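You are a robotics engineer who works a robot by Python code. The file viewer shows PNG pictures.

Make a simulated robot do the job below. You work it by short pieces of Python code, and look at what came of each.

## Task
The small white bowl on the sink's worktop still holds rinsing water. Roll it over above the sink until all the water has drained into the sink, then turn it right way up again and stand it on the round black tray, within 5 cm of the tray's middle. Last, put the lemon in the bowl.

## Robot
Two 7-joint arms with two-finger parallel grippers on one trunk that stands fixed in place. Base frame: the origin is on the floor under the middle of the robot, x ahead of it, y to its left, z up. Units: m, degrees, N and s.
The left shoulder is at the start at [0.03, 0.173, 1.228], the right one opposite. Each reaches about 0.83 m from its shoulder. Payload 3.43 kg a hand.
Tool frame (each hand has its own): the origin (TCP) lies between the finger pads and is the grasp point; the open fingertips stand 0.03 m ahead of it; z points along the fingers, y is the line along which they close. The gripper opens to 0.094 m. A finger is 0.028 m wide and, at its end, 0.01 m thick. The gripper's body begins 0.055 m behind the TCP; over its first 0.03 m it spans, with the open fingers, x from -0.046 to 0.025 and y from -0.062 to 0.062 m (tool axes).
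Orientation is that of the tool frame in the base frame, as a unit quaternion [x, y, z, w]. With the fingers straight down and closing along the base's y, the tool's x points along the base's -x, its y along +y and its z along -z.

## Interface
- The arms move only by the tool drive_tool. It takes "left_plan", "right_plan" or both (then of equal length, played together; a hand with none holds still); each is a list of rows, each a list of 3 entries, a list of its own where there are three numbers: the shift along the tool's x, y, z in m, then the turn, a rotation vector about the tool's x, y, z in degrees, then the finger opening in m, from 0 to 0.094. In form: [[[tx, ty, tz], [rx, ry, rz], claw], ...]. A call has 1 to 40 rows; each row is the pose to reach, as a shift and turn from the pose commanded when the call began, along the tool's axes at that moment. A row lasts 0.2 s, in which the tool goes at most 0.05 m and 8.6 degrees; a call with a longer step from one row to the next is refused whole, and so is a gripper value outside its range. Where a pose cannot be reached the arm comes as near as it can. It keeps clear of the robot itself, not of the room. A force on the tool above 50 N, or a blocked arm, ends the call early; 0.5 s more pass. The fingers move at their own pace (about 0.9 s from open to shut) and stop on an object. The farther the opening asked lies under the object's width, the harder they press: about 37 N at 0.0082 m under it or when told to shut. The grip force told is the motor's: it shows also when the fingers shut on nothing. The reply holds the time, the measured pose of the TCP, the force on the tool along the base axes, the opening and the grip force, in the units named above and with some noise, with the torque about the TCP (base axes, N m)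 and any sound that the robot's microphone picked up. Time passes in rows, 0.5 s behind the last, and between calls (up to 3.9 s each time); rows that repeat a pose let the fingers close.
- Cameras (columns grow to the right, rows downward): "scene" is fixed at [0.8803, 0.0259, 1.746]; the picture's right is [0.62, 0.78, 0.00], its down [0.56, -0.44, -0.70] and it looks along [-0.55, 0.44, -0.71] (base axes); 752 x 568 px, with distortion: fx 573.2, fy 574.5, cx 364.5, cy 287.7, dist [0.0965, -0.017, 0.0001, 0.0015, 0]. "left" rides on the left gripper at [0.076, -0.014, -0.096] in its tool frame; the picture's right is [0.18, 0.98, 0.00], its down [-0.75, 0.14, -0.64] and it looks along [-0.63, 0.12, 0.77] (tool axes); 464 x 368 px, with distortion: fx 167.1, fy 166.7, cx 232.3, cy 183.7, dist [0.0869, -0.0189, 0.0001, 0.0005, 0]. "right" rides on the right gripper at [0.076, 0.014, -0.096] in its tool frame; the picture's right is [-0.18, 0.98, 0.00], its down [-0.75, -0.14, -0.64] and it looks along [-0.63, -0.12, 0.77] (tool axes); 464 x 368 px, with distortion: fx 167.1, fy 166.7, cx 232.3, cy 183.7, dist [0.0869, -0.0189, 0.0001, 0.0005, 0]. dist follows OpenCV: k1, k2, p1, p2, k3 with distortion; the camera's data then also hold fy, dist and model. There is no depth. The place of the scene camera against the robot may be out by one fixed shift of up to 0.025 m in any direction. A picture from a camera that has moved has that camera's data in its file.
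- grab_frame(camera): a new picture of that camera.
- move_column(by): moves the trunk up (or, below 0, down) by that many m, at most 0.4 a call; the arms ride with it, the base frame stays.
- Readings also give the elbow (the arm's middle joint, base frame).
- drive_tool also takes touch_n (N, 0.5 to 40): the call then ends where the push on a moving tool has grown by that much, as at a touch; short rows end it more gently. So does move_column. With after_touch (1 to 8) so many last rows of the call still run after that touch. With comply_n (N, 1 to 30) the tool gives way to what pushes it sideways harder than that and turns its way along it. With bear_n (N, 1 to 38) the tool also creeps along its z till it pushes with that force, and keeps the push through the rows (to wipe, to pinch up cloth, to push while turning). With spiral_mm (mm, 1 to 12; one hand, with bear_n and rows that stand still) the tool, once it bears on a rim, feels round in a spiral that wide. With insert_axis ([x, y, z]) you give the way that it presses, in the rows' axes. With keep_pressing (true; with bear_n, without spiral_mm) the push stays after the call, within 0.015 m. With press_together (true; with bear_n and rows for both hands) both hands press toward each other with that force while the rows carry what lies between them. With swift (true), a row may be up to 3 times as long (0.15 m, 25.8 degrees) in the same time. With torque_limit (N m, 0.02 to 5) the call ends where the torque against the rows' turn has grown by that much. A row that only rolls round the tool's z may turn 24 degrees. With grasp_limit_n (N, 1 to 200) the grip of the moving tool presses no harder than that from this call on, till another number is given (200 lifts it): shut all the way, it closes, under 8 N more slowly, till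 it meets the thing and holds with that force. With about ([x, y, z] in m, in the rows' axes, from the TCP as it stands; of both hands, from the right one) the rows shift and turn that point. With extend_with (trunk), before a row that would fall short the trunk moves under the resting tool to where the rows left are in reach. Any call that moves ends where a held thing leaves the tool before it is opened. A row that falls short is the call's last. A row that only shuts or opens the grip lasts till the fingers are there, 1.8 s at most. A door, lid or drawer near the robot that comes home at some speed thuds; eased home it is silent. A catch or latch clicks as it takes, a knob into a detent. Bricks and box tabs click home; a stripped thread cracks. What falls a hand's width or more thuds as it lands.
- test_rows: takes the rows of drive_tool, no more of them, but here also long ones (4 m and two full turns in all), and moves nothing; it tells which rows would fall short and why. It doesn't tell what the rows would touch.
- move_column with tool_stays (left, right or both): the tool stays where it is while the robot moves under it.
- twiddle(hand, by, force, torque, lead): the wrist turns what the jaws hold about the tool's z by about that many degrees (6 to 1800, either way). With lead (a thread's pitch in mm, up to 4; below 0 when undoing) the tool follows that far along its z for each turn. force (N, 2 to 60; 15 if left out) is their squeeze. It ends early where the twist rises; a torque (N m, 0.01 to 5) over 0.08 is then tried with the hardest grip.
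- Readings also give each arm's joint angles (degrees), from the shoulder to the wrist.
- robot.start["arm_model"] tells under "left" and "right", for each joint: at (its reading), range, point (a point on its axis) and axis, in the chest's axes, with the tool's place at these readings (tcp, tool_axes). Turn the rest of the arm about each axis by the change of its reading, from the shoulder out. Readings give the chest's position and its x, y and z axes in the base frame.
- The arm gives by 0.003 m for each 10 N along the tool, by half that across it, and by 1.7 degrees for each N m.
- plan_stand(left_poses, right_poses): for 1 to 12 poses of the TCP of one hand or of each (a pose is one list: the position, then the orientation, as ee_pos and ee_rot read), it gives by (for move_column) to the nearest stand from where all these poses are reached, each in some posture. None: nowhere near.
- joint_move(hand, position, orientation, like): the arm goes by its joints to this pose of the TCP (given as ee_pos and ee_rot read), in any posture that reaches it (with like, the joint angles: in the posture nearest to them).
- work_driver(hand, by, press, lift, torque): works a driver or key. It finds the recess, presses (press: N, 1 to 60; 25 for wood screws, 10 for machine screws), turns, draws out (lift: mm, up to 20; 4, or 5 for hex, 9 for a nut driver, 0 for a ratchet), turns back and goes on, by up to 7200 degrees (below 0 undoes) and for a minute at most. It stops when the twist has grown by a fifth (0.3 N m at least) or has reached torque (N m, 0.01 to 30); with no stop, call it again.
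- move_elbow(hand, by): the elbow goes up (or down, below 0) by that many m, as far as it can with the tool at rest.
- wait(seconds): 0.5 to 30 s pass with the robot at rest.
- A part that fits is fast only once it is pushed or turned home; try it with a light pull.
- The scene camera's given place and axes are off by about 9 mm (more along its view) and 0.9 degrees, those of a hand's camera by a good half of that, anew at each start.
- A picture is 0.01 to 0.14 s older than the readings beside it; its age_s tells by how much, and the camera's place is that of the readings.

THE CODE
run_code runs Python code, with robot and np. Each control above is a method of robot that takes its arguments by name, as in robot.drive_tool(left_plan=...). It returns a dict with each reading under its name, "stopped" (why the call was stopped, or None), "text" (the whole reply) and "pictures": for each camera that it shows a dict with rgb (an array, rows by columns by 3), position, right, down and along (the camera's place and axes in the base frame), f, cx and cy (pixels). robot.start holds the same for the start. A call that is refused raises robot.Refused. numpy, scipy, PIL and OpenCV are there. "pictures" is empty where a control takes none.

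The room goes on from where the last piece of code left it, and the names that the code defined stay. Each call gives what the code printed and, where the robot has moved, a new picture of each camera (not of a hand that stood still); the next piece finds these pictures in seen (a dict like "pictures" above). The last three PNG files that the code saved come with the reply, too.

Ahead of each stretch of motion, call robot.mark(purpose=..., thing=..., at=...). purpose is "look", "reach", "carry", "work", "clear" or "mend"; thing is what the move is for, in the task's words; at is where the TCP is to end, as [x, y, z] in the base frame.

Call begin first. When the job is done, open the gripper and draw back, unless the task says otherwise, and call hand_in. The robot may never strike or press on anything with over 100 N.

Request:
begin()

```text
The code runs in /workdir/runs/start0.
clock: 0.0
left_ee_pos: [0.2417, 0.3551, 1.2524]
left_ee_rot: [-0.001, 1.0, 0.0, 0.0]
left_ft_force: [0.1, -0.9, 0.0]
left_torque: [-0.03, -0.01, 0.01]
left_grip_width: 0.0942
left_grip_force: 0.0
left_joint angles: [12.3, -18.3, -8.5, 122.6, -22.9, 69.7, -13.6]
left_elbow: [-0.0362, 0.2732, 1.5291]
right_ee_pos: [0.4284, 0.0261, 1.2811]
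right_ee_rot: [0.001, 1.0, 0.0, 0.0]
right_ft_force: [0.9, 0.2, -0.3]
right_torque: [-0.02, -0.02, 0.01]
right_grip_width: 0.0942
right_grip_force: 0.0
right_joint angles: [-42.4, 31.5, -11.5, 81.9, -11.1, 78.2, 35.4]
right_elbow: [0.1812, -0.143, 1.5119]
trunk travel left (down, up): [-0.345, 0.065]
chest position: [-0.0002, 0.0007, 1.2287]
chest axes: [[1.0, 0.0, 0.0], [0.0, 1.0, 0.0], [0.0, 0.0, 1.0]]
at 0 s; pictures: scene, right, left
```

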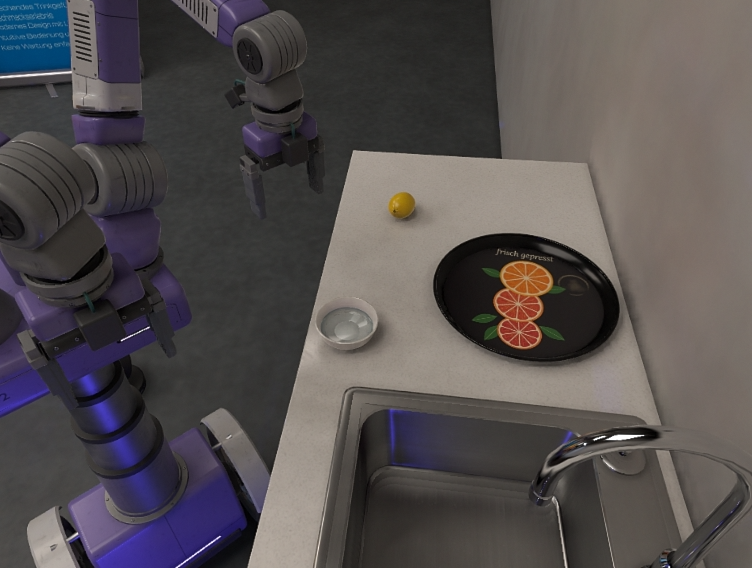

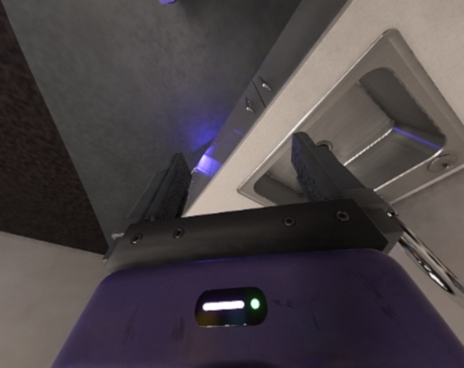

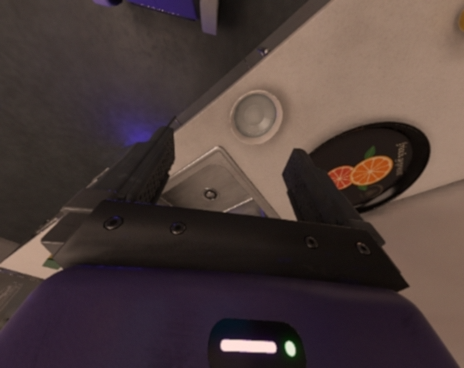

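```python
import numpy as np, cv2, os
from PIL import Image
st=robot.start
print(st.keys())
for k,v in st.items():
    if k not in('pictures',): print(k, v)
for k,p in st['pictures'].items():
    print(k,{a:b for a,b in p.items() if a!='rgb'})
    Image.fromarray(p['rgb']).resize((p['rgb'].shape[1]*2,p['rgb'].shape[0]*2),Image.LANCZOS).save(f's_{k}.png')
print(os.getcwd(), os.listdir('.'))
```

```text
dict_keys(['stopped', 'text', 'clock', 'left_ee_pos', 'left_ee_rot', 'left_ft_force', 'left_torque', 'left_grip_width', 'left_grip_force', 'left_joint angles', 'left_elbow', 'right_ee_pos', 'right_ee_rot', 'right_ft_force', 'right_torque', 'right_grip_width', 'right_grip_force', 'right_joint angles', 'right_elbow', 'trunk travel left (down, up)', 'chest position', 'chest axes', 'pictures', 'arm_model'])
stopped None
text clock: 0.0
left_ee_pos: [0.2417, 0.3551, 1.2524]
left_ee_rot: [-0.001, 1.0, 0.0, 0.0]
left_ft_force: [0.1, -0.9, 0.0]
left_torque: [-0.03, -0.01, 0.01]
left_grip_width: 0.0942
left_grip_force: 0.0
left_joint angles: [12.3, -18.3, -8.5, 122.6, -22.9, 69.7, -13.6]
left_elbow: [-0.0362, 0.2732, 1.5291]
right_ee_pos: [0.4284, 0.0261, 1.2811]
right_ee_rot: [0.001, 1.0, 0.0, 0.0]
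right_ft_force: [0.9, 0.2, -0.3]
right_torque: [-0.02, -0.02, 0.01]
right_grip_width: 0.0942
right_grip_force: 0.0
right_joint angles: [-42.4, 31.5, -11.5, 81.9, -11.1, 78.2, 35.4]
right_elbow: [0.1812, -0.143, 1.5119]
trunk travel left (down, up): [-0.345, 0.065]
chest position: [-0.0002, 0.0007, 1.2287]
chest axes: [[1.0, 0.0, 0.0], [0.0, 1.0, 0.0], [0.0, 0.0, 1.0]]
clock 0.0
left_ee_pos [0.2417, 0.3551, 1.2524]
left_ee_rot [-0.001, 1.0, 0.0, 0.0]
left_ft_force [0.1, -0.9, 0.0]
left_torque [-0.03, -0.01, 0.01]
left_grip_width 0.0942
left_grip_force 0.0
left_joint angles [12.3, -18.3, -8.5, 122.6, -22.9, 69.7, -13.6]
left_elbow [-0.0362, 0.2732, 1.5291]
right_ee_pos [0.4284, 0.0261, 1.2811]
right_ee_rot [0.001, 1.0, 0.0, 0.0]
right_ft_force [0.9, 0.2, -0.3]
right_torque [-0.02, -0.02, 0.01]
right_grip_width 0.0942
right_grip_force 0.0
right_joint angles [-42.4, 31.5, -11.5, 81.9, -11.1, 78.2, 35.4]
right_elbow [0.1812, -0.143, 1.5119]
trunk travel left (down, up) [-0.345, 0.065]
chest position [-0.0002, 0.0007, 1.2287]
chest axes [[1.0, 0.0, 0.0], [0.0, 1.0, 0.0], [0.0, 0.0, 1.0]]
arm_model {'left': {'at': [12.34, -18.32, -8.49, 122.61, -22.88, 69.73, -13.64], 'range': [[-129.0, 129.0], [-84.0, 118.0], [-147.0, 147.0], [2.0, 147.0], [-164.0, 164.0], [-115.0, 115.0], [-172.0, 172.0]], 'point': [[0.03, 0.1192, -0.1485], [0.03, 0.1734, 0.0], [0.0003, 0.1988, 0.0885], [-0.0376, 0.2733, 0.3011], [0.057, 0.3105, 0.2988], [0.2414, 0.3553, 0.2287], [0.2414, 0.3553, 0.1587]], 'axis': [[0.0, 0.3429, 0.9394], [-0.2137, 0.9177, -0.335], [0.3071, -0.2624, -0.9148], [-0.3483, 0.8636, -0.3646], [-0.9116, -0.2213, 0.3465], [-0.2359, 0.9718, 0.0001], [0.0001, 0.0, 1.0]], 'slides': [False, False, False, False, False, False, False], 'tcp': [0.2414, 0.3553, 0.0236], 'tool_axes': [[-1.0, 0.0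, 0.0001], [0.0, 1.0, 0.0], [-0.0001, 0.0, -1.0]]}, 'right': {'at': [-42.41, 31.51, -11.51, 81.89, -11.14, 78.18, 35.37], 'range': [[-129.0, 129.0], [-84.0, 118.0], [-147.0, 147.0], [2.0, 147.0], [-164.0, 164.0], [-115.0, 115.0], [-172.0, 172.0]], 'point': [[0.03, -0.1192, -0.1485], [0.03, -0.1734, 0.0], [0.0673, -0.1697, 0.0892], [0.1811, -0.1408, 0.2852], [0.2669, -0.0884, 0.2997], [0.4284, 0.0262, 0.2583], [0.4284, 0.0263, 0.1883]], 'axis': [[0.0, 0.3429, -0.9394], [-0.6745, 0.6936, 0.2532], [0.3859, 0.0388, 0.9218], [-0.5353, 0.8231, 0.1895], [0.7983, 0.5664, -0.2049], [-0.5786, 0.8156, 0.0005], [-0.0003, 0.0004, -1.0]], 'slides': [False, False, False, False, False, False, False], 'tcp': [0.4284, 0.0263, 0.0533], 'tool_axes': [[-1.0, 0.0004, 0.0003], [0.0004, 1.0, 0.0003], [-0.0003, 0.0004, -1.0]]}}
scene {'position': array([0.8803, 0.0259, 1.746 ]), 'right': array([0.6244, 0.7811, 0.    ]), 'down': array([ 0.5553, -0.4439, -0.7033]), 'along': array([-0.5493,  0.4391, -0.7109]), 'f': 573.2, 'cx': 364.5, 'cy': 287.7, 'fy': 574.5, 'dist': array([ 0.0965, -0.017 ,  0.0001,  0.0015,  0.    ]), 'model': 'radial', 'age_s': 0.081}
right {'position': array([0.3522, 0.041 , 1.3769]), 'right': array([1.835e-01, 9.830e-01, 1.000e-04]), 'down': array([ 0.7532, -0.1406,  0.6425]), 'along': array([ 0.6317, -0.1179, -0.7662]), 'f': 167.1, 'cx': 232.3, 'cy': 183.7, 'fy': 166.7, 'dist': array([ 0.0869, -0.0189,  0.0001,  0.0005,  0.    ]), 'model': 'radial', 'age_s': 0.034}
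left {'position': array([0.1653, 0.3426, 1.3486]), 'right': array([-0.1846,  0.9828, -0.0012]), 'down': array([0.7533, 0.1422, 0.6421]), 'along': array([ 0.6312,  0.1177, -0.7666]), 'f': 167.1, 'cx': 232.3, 'cy': 183.7, 'fy': 166.7, 'dist': array([ 0.0869, -0.0189,  0.0001,  0.0005,  0.    ]), 'model': 'radial', 'age_s': 0.026}
/workdir/runs/start0 ['now.json', '.link', 's_left.png', '.new', '.mark', '.shown', 's_scene.png', 'printed.txt', 'pics', 's_right.png']
at 0 s; pictures: s_scene.png, s_right.png, s_left.png
```

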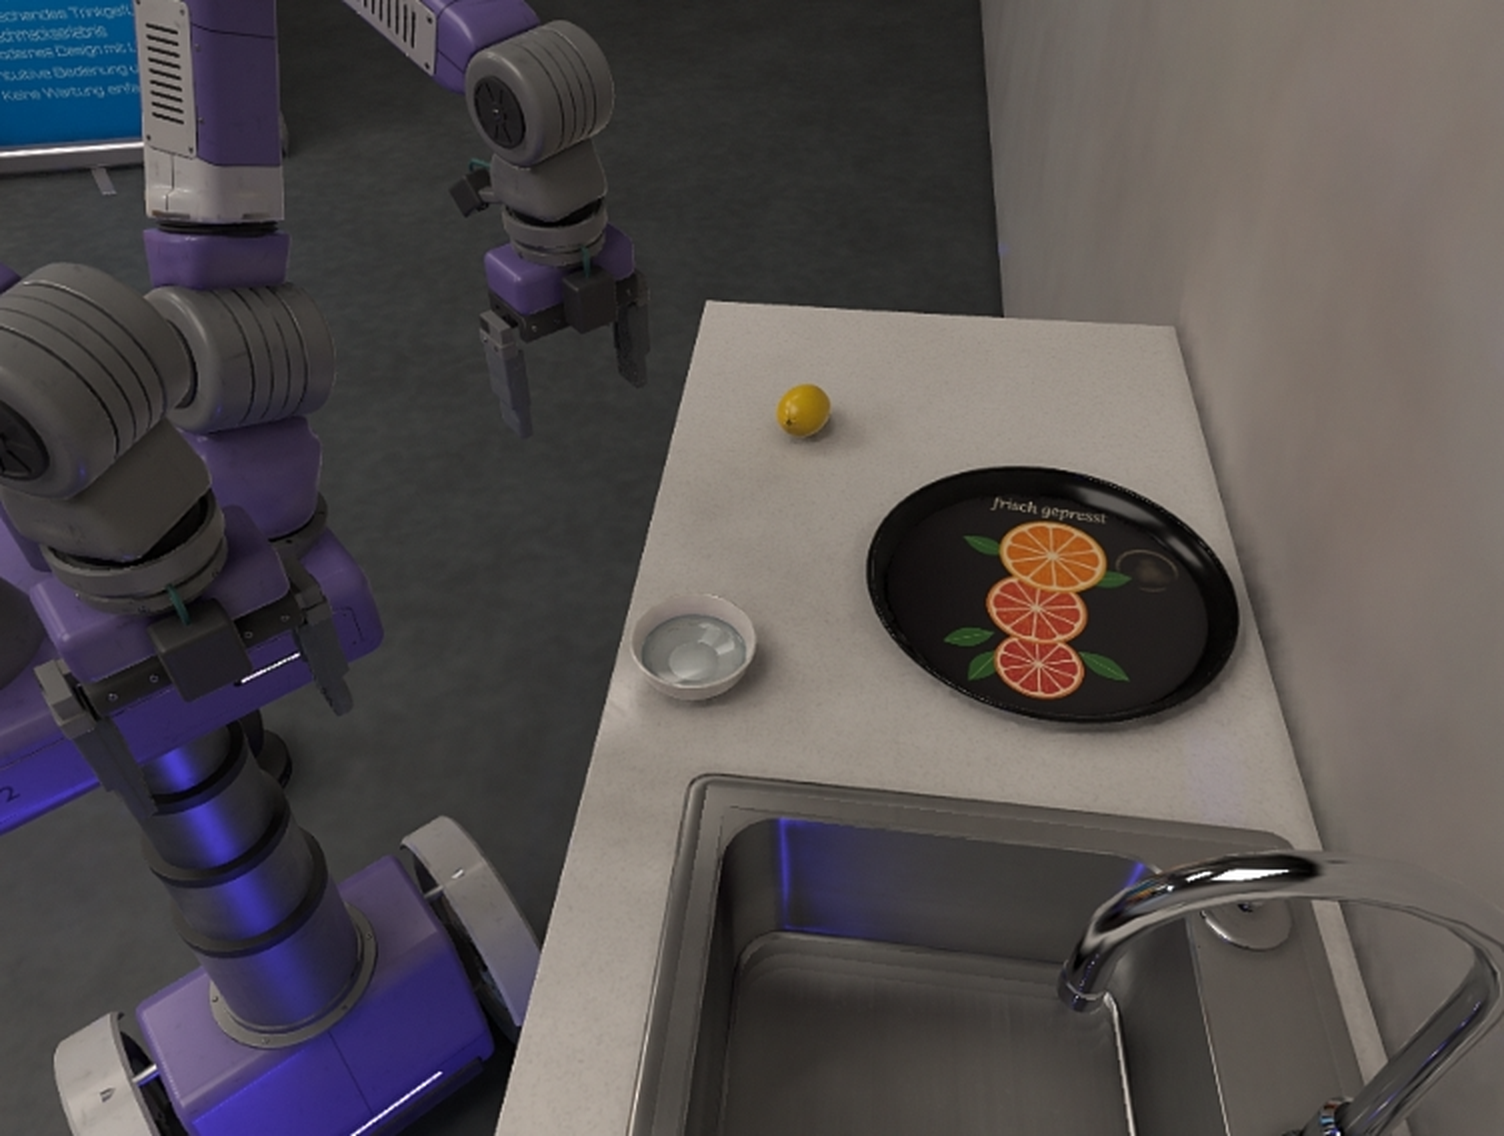

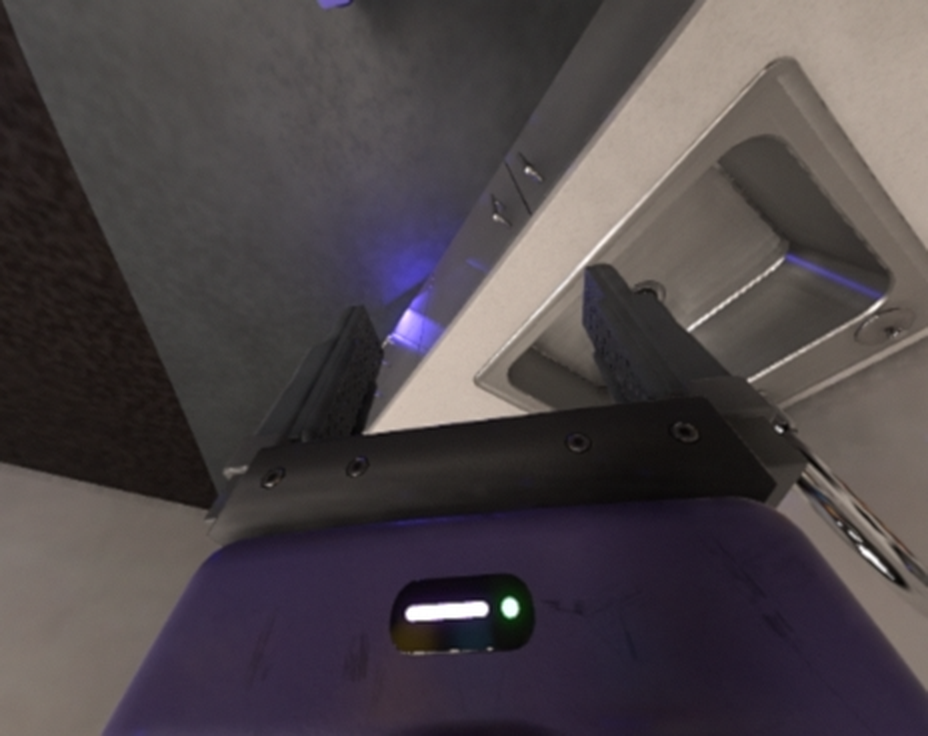

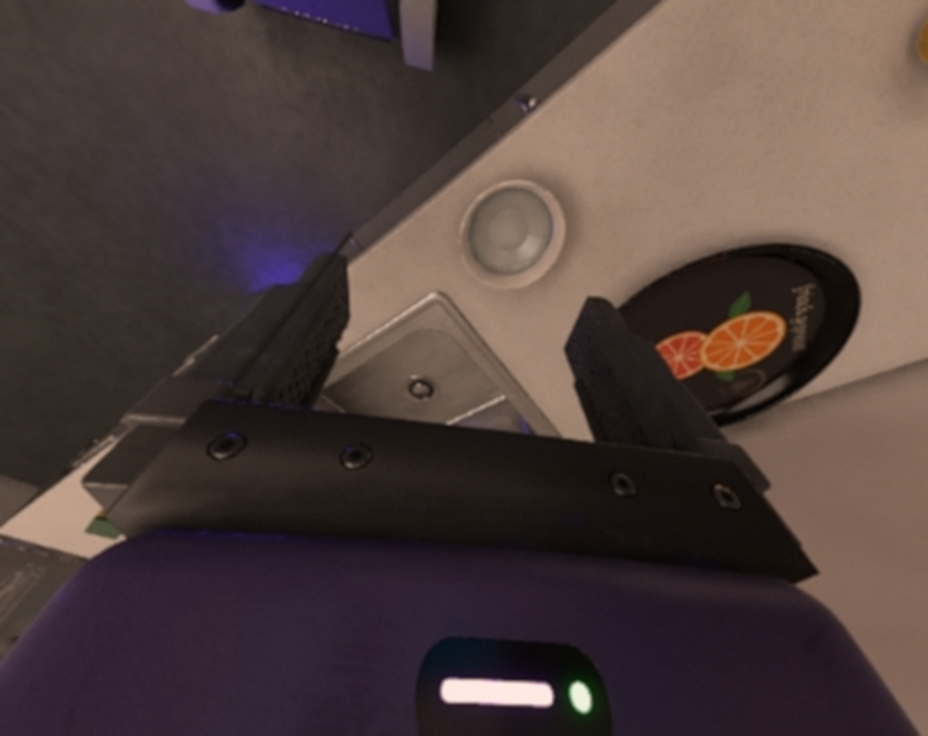

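```python
from scipy.spatial.transform import Rotation as R
from scipy.optimize import least_squares
def Kd(c): return np.array([[c['f'],0,c['cx']],[0,c['fy'],c['cy']],[0,0,1.]]), np.array(c['dist'],float)
def Rc(c): return np.array([c['right'],c['down'],c['along']],float)
def ray(c,u,v):
    K,d=Kd(c)
    p=cv2.undistortPointsIter(np.array([[[u,v]]],float),K,d,None,None,(cv2.TERM_CRITERIA_COUNT|cv2.TERM_CRITERIA_EPS,100,1e-9))[0,0]
    r=Rc(c).T@np.array([p[0],p[1],1.]); return np.array(c['position'],float), r/np.linalg.norm(r)
def proj(c,P):
    K,d=Kd(c); P=np.atleast_2d(np.array(P,float))
    Q=(P-np.array(c['position']))@Rc(c).T
    return cv2.projectPoints(Q,np.zeros(3),np.zeros(3),K,d)[0][:,0]
def onz(c,u,v,z):
    o,r=ray(c,u,v); return o+r*(z-o[2])/r[2]
def tri(obs):
    A=np.zeros((3,3));b=np.zeros(3);rs=[]
    for c,u,v in obs:
        o,r=ray(c,u,v);M=np.eye(3)-np.outer(r,r);A+=M;b+=M@o;rs.append((o,M))
    P=np.linalg.solve(A,b)
    return P,[round(float(np.linalg.norm(M@(P-o))),4) for o,M in rs]
def crop(c,x0,y0,x1,y1,s,name,pts=None,grid=10,gain=1.0):
    im=c['rgb'][y0:y1,x0:x1]
    im=np.clip(im.astype(float)*gain,0,255).astype(np.uint8)
    im=cv2.resize(im,None,fx=s,fy=s,interpolation=cv2.INTER_CUBIC).copy()
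    if grid:
        for x in range((x0//grid+1)*grid,x1,grid):
            X=int((x-x0+.5)*s); cv2.line(im,(X,0),(X,6),(0,255,0),1); cv2.putText(im,str(x),(X-10,18),0,0.35,(0,255,0),1)
        for y in range((y0//grid+1)*grid,y1,grid):
            Y=int((y-y0+.5)*s); cv2.line(im,(0,Y),(6,Y),(0,255,0),1); cv2.putText(im,str(y),(8,Y+4),0,0.35,(0,255,0),1)
    if pts is not None:
        for u,v in pts:
            if abs(u)<5000 and abs(v)<5000: cv2.circle(im,(int((u-x0+.5)*s),int((v-y0+.5)*s)),1,(255,0,0),-1)
    Image.fromarray(im).save(name)
S0=st['pictures']['scene'];L0=st['pictures']['left'];R0=st['pictures']['right']
crop(S0,300,280,400,370,10,'a.png',gain=1.3)
crop(L0,200,70,300,160,10,'b.png',gain=1.3)
crop(S0,370,175,440,235,12,'c.png',gain=1.3)
print('sink corner',tri([(S0,347,388),(L0,218,146.5),(R0,393,28.5)]))
print('orange',tri([(S0,526,277.5),(L0,370,171.5)]))
print('orange2',tri([(S0,518,304),(L0,340,178)]))
print('bowl',tri([(S0,346.5,321),(L0,256,117)]))
print('knob',tri([(S0,623,455),(R0,444,163)]))
```

```text
sink corner (array([0.40411921, 0.35379149, 0.90656914]), [0.0121, 0.0112, 0.0022])
orange (array([0.40960972, 0.83943888, 0.89087031]), [0.0005, 0.0005])
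orange2 (array([0.45054101, 0.7659487 , 0.89118268]), [0.0013, 0.0013])
bowl (array([0.29629214, 0.43570444, 0.92979521]), [0.0118, 0.0118])
knob (array([0.77358205, 0.6242532 , 0.91148906]), [0.0026, 0.0026])
at 0 s; pictures: a.png, b.png, c.png
```

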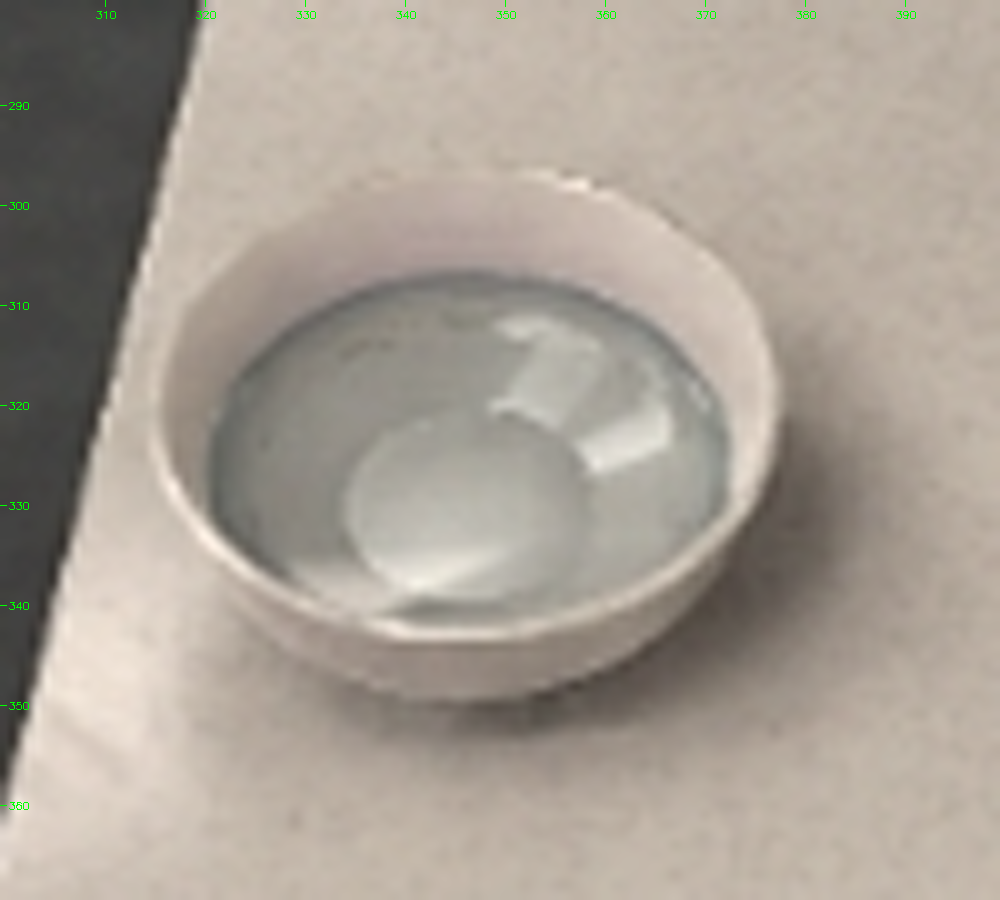

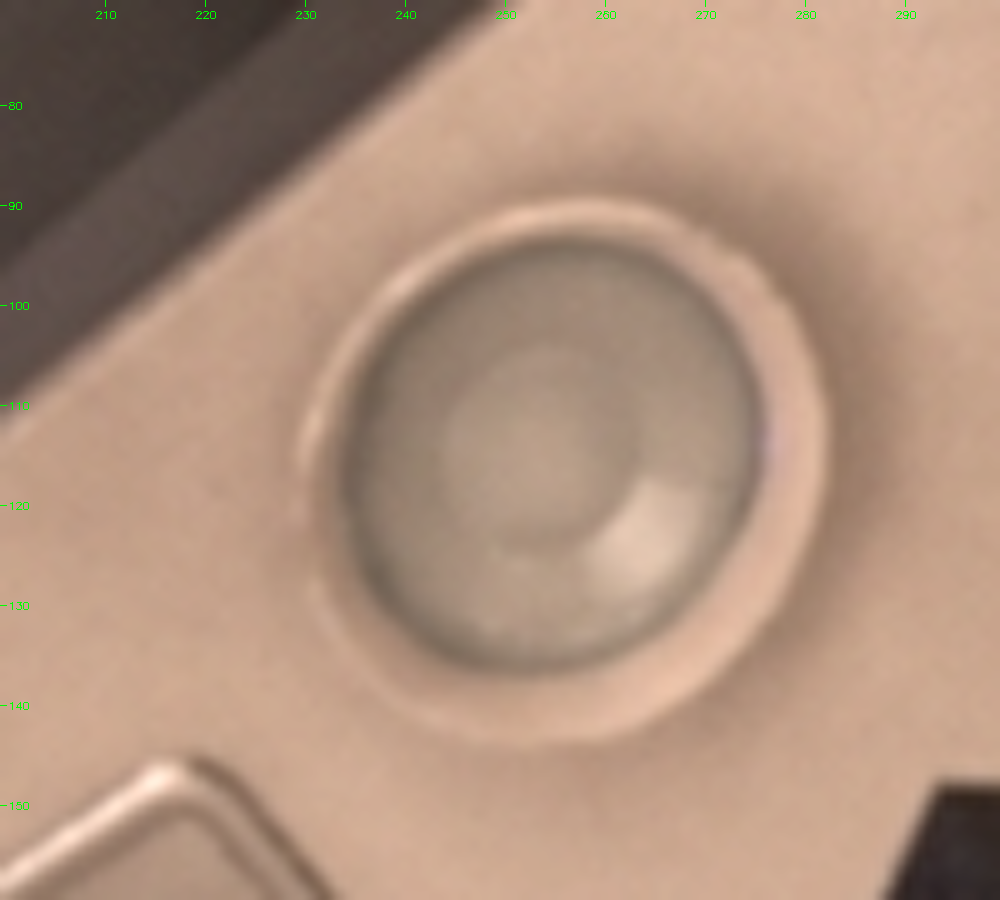

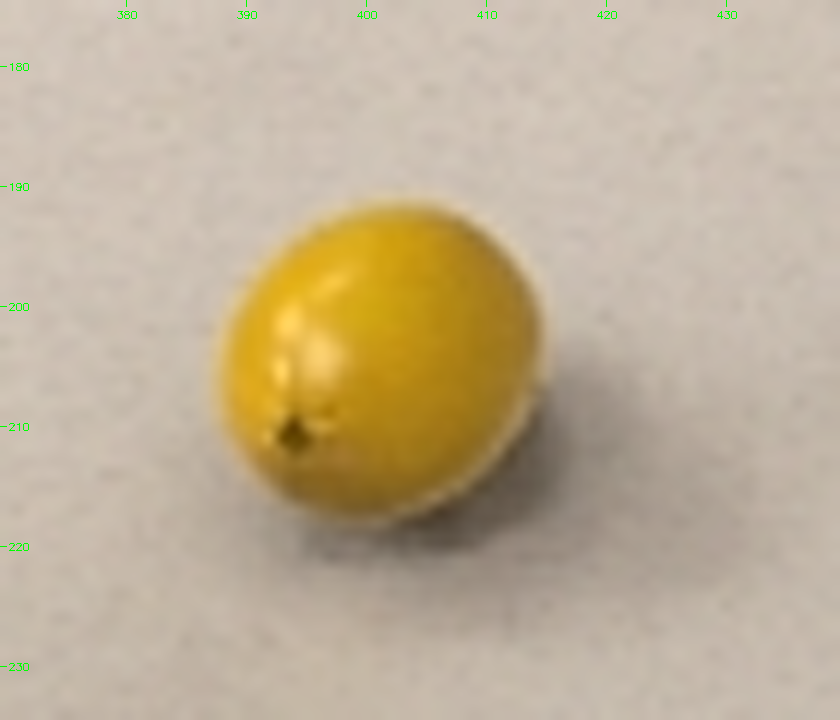

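```python
def pose(r,h): return np.array(r[h+'_ee_pos']), R.from_quat(r[h+'_ee_rot'])
def tipcorners(r,h):
    p,q=pose(r,h); w=r[h+'_grip_width']/2
    return np.array([p+q.apply([x,s*(w+t),0.03]) for s in(-1,1) for t in (0,0.01) for x in(-.014,.014)])
print(proj(S0,tipcorners(st,'left')),proj(S0,tipcorners(st,'right')))
crop(S0,230,140,340,230,10,'a.png',pts=proj(S0,tipcorners(st,'left')),gain=2.2)
crop(S0,10,280,200,430,6,'b.png',pts=proj(S0,tipcorners(st,'right')),gain=2.2)
crop(L0,130,100,340,220,6,'c.png',pts=proj(L0,tipcorners(st,'left')),gain=1.6)
```

```text
[[248.17091848 216.31924064]
 [238.33218127 207.0352894 ]
 [242.14666618 219.00169697]
 [232.35508848 209.62004619]
 [301.76256838 192.32854923]
 [291.53590991 183.89169099]
 [307.14376857 189.90673613]
 [296.88104451 181.55279827]] [[ 44.73796745 417.70892575]
 [ 35.52466407 398.64356348]
 [ 33.51555449 423.58998114]
 [ 24.51259546 404.1901274 ]
 [140.36004124 367.53832544]
 [129.58279032 351.17789861]
 [149.56509766 362.70163721]
 [138.65780718 346.58786102]]
at 0 s; pictures: a.png, b.png, c.png
```

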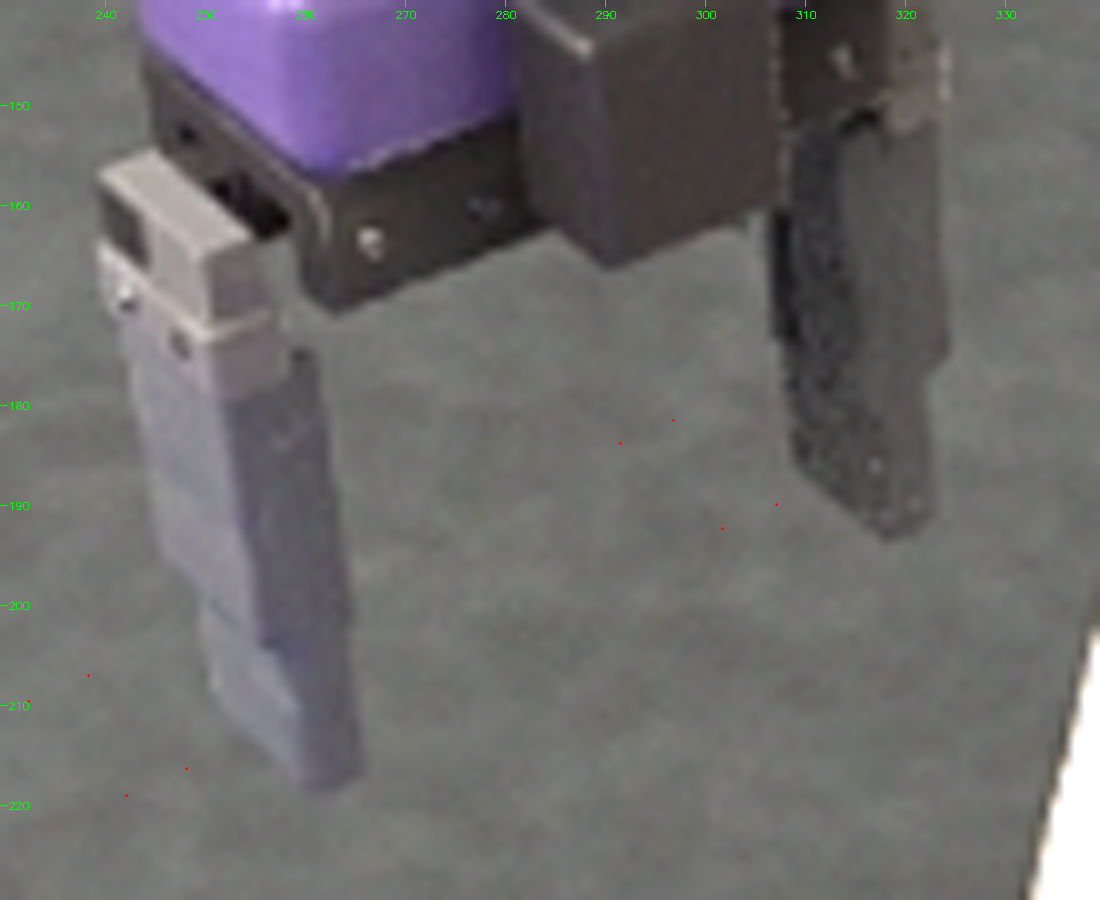

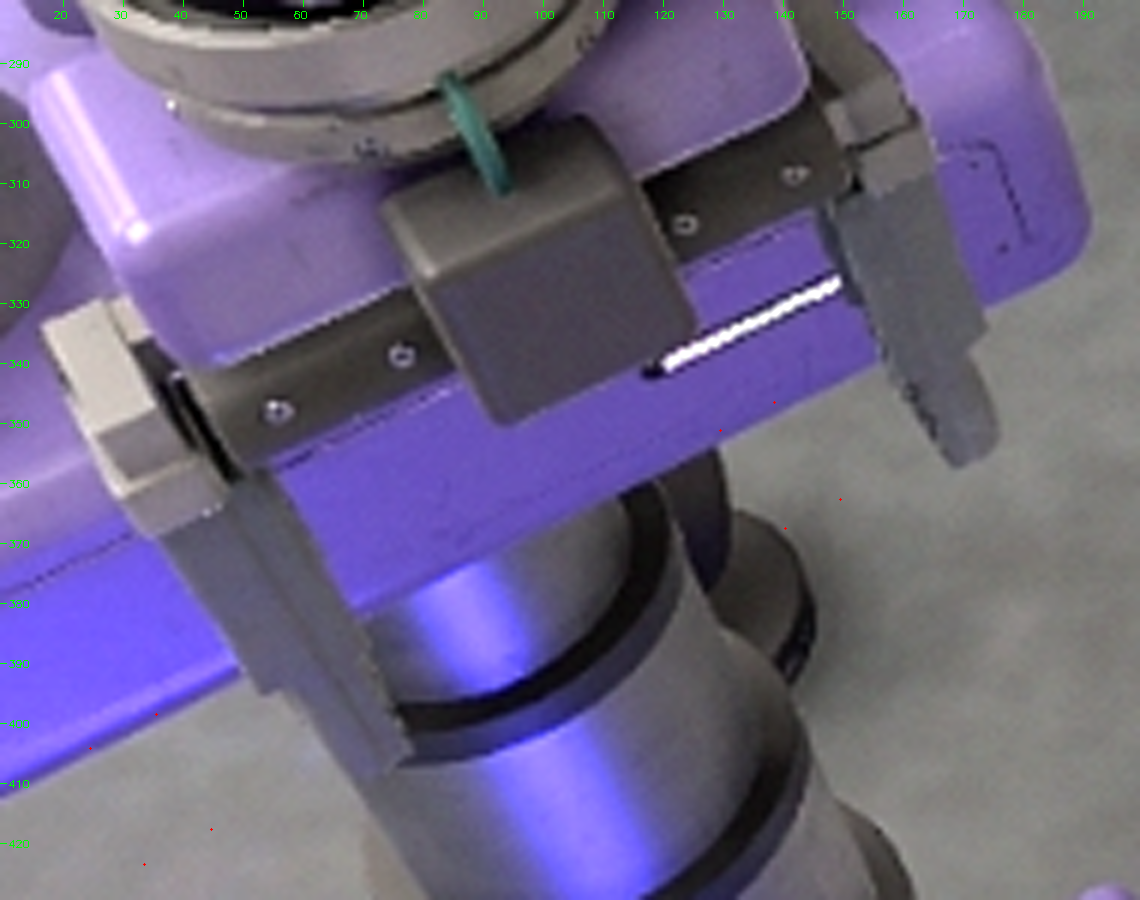

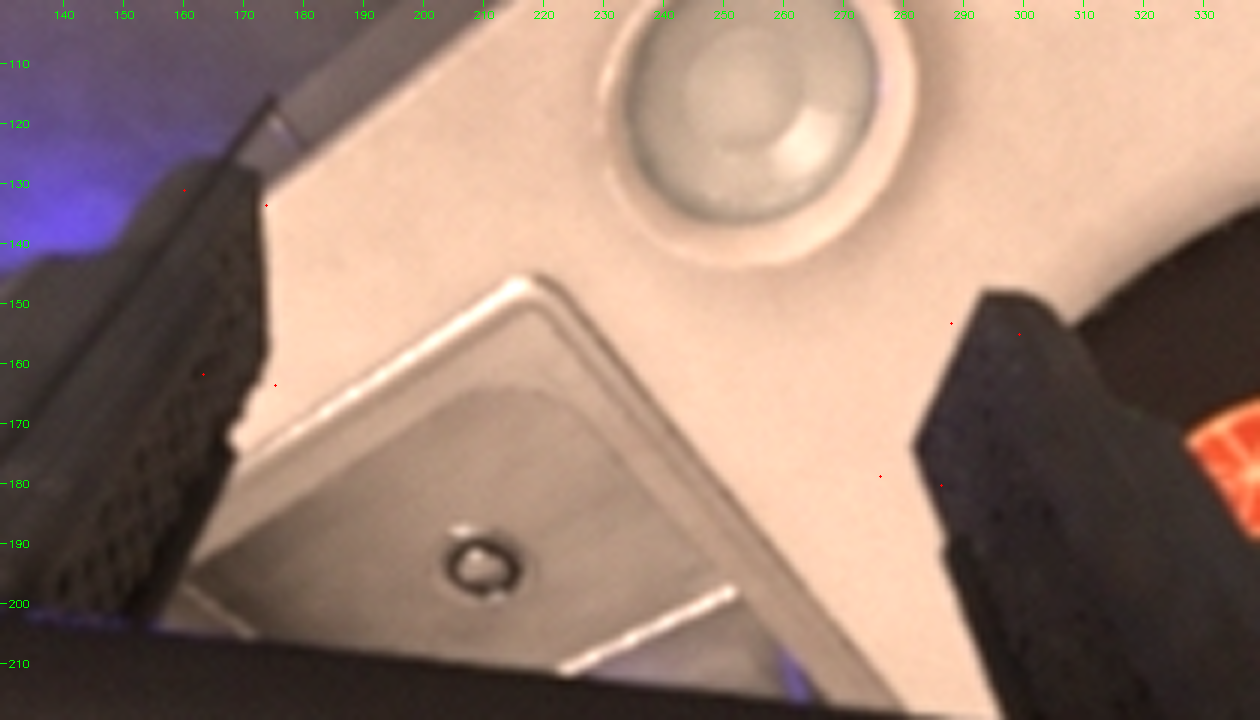

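```python
crop(R0,150,100,340,225,6,'a.png',pts=proj(R0,tipcorners(st,'right')),gain=1.6)
crop(R0,280,0,464,210,6,'b.png',gain=1.4)
crop(S0,420,220,640,380,6,'c.png',gain=1.6)
```

```text
at 0 s; pictures: a.png, b.png, c.png
```

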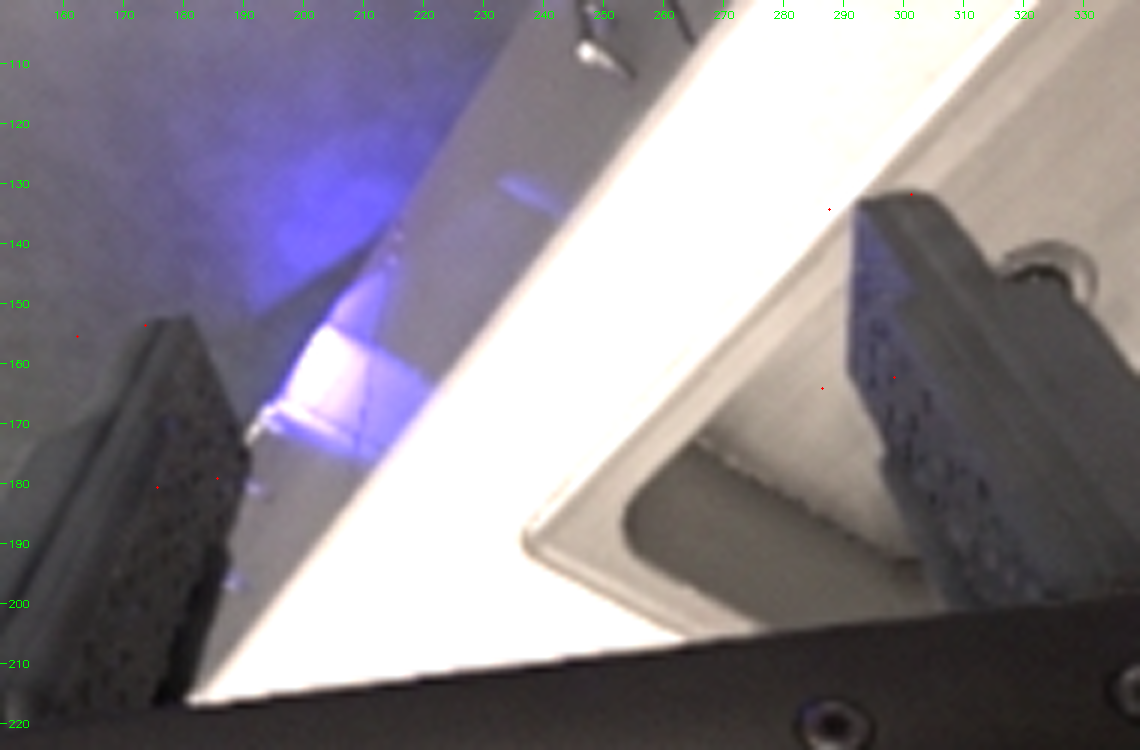

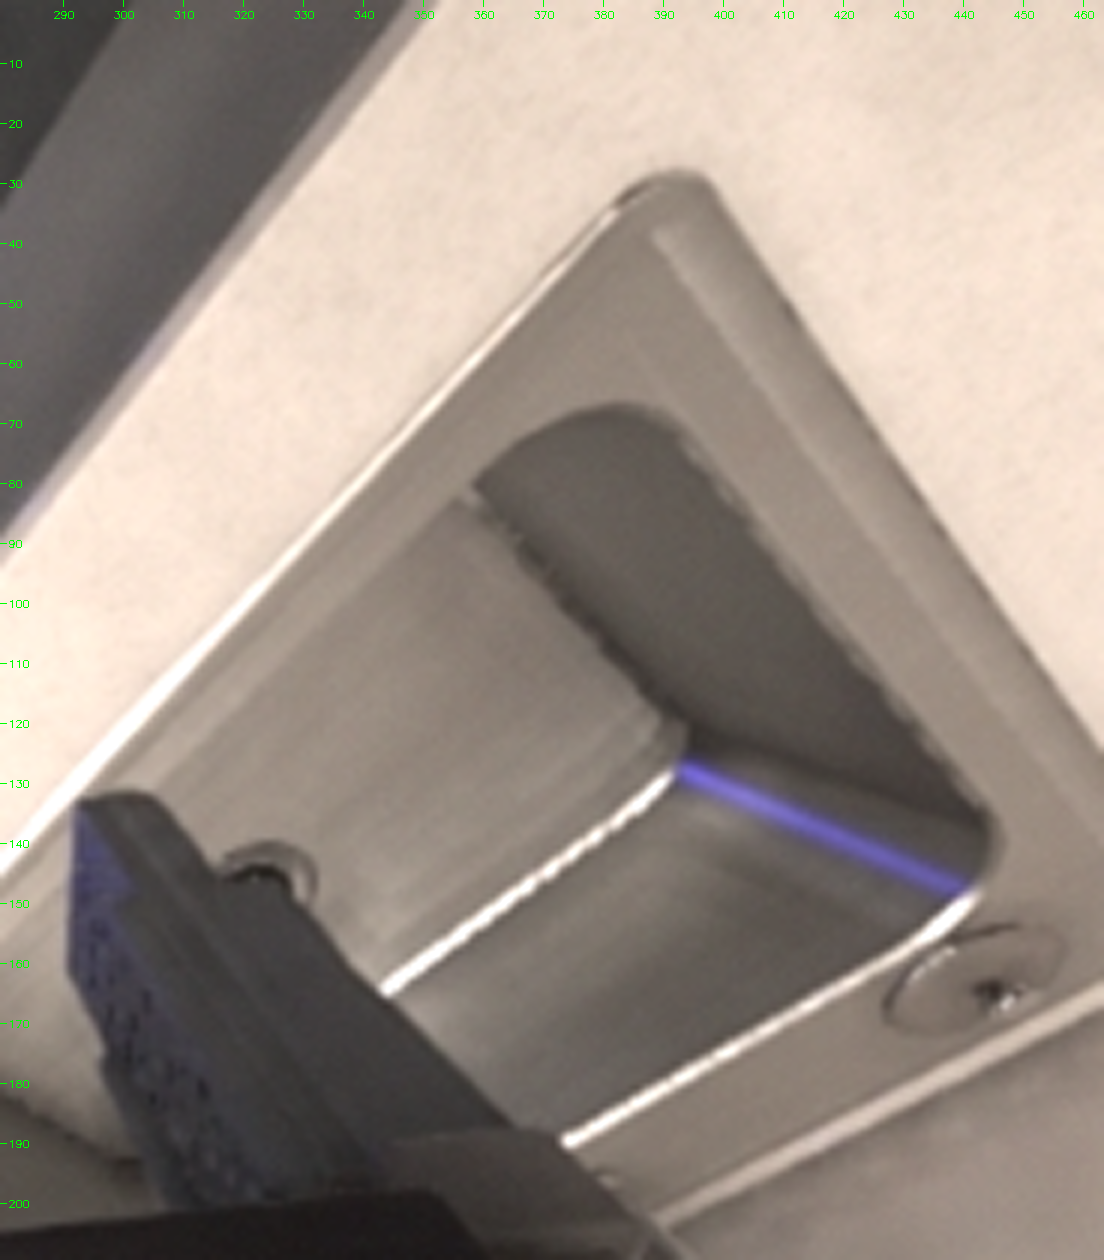

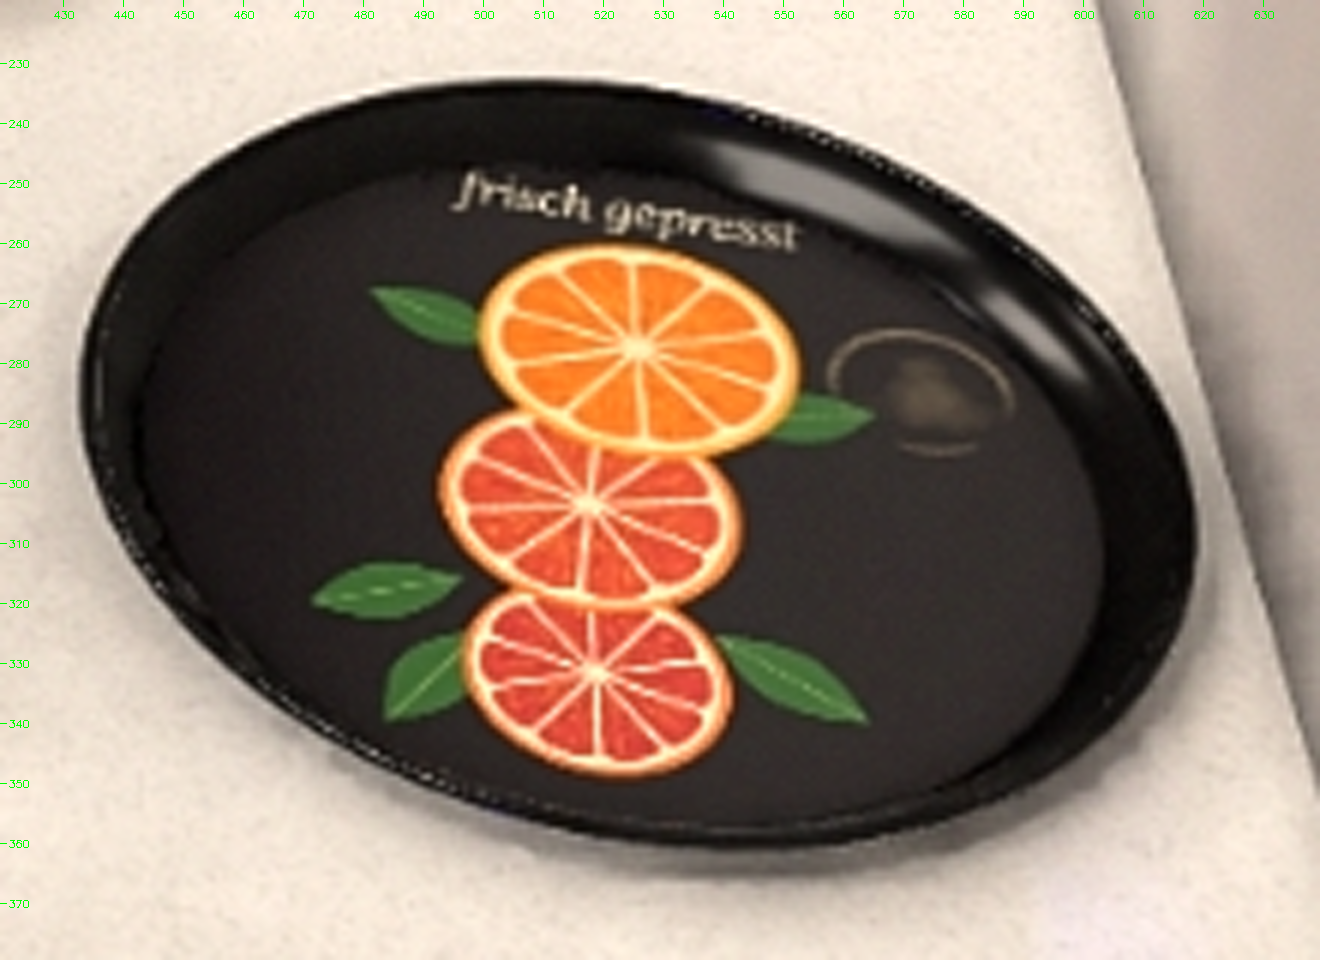

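```python
crop(L0,290,100,464,230,7,'a.png',gain=1.6)
crop(S0,240,370,500,568,5,'b.png',gain=1.5)
crop(S0,500,370,752,568,5,'c.png',gain=1.5)
```

```text
at 0 s; pictures: a.png, b.png, c.png
```

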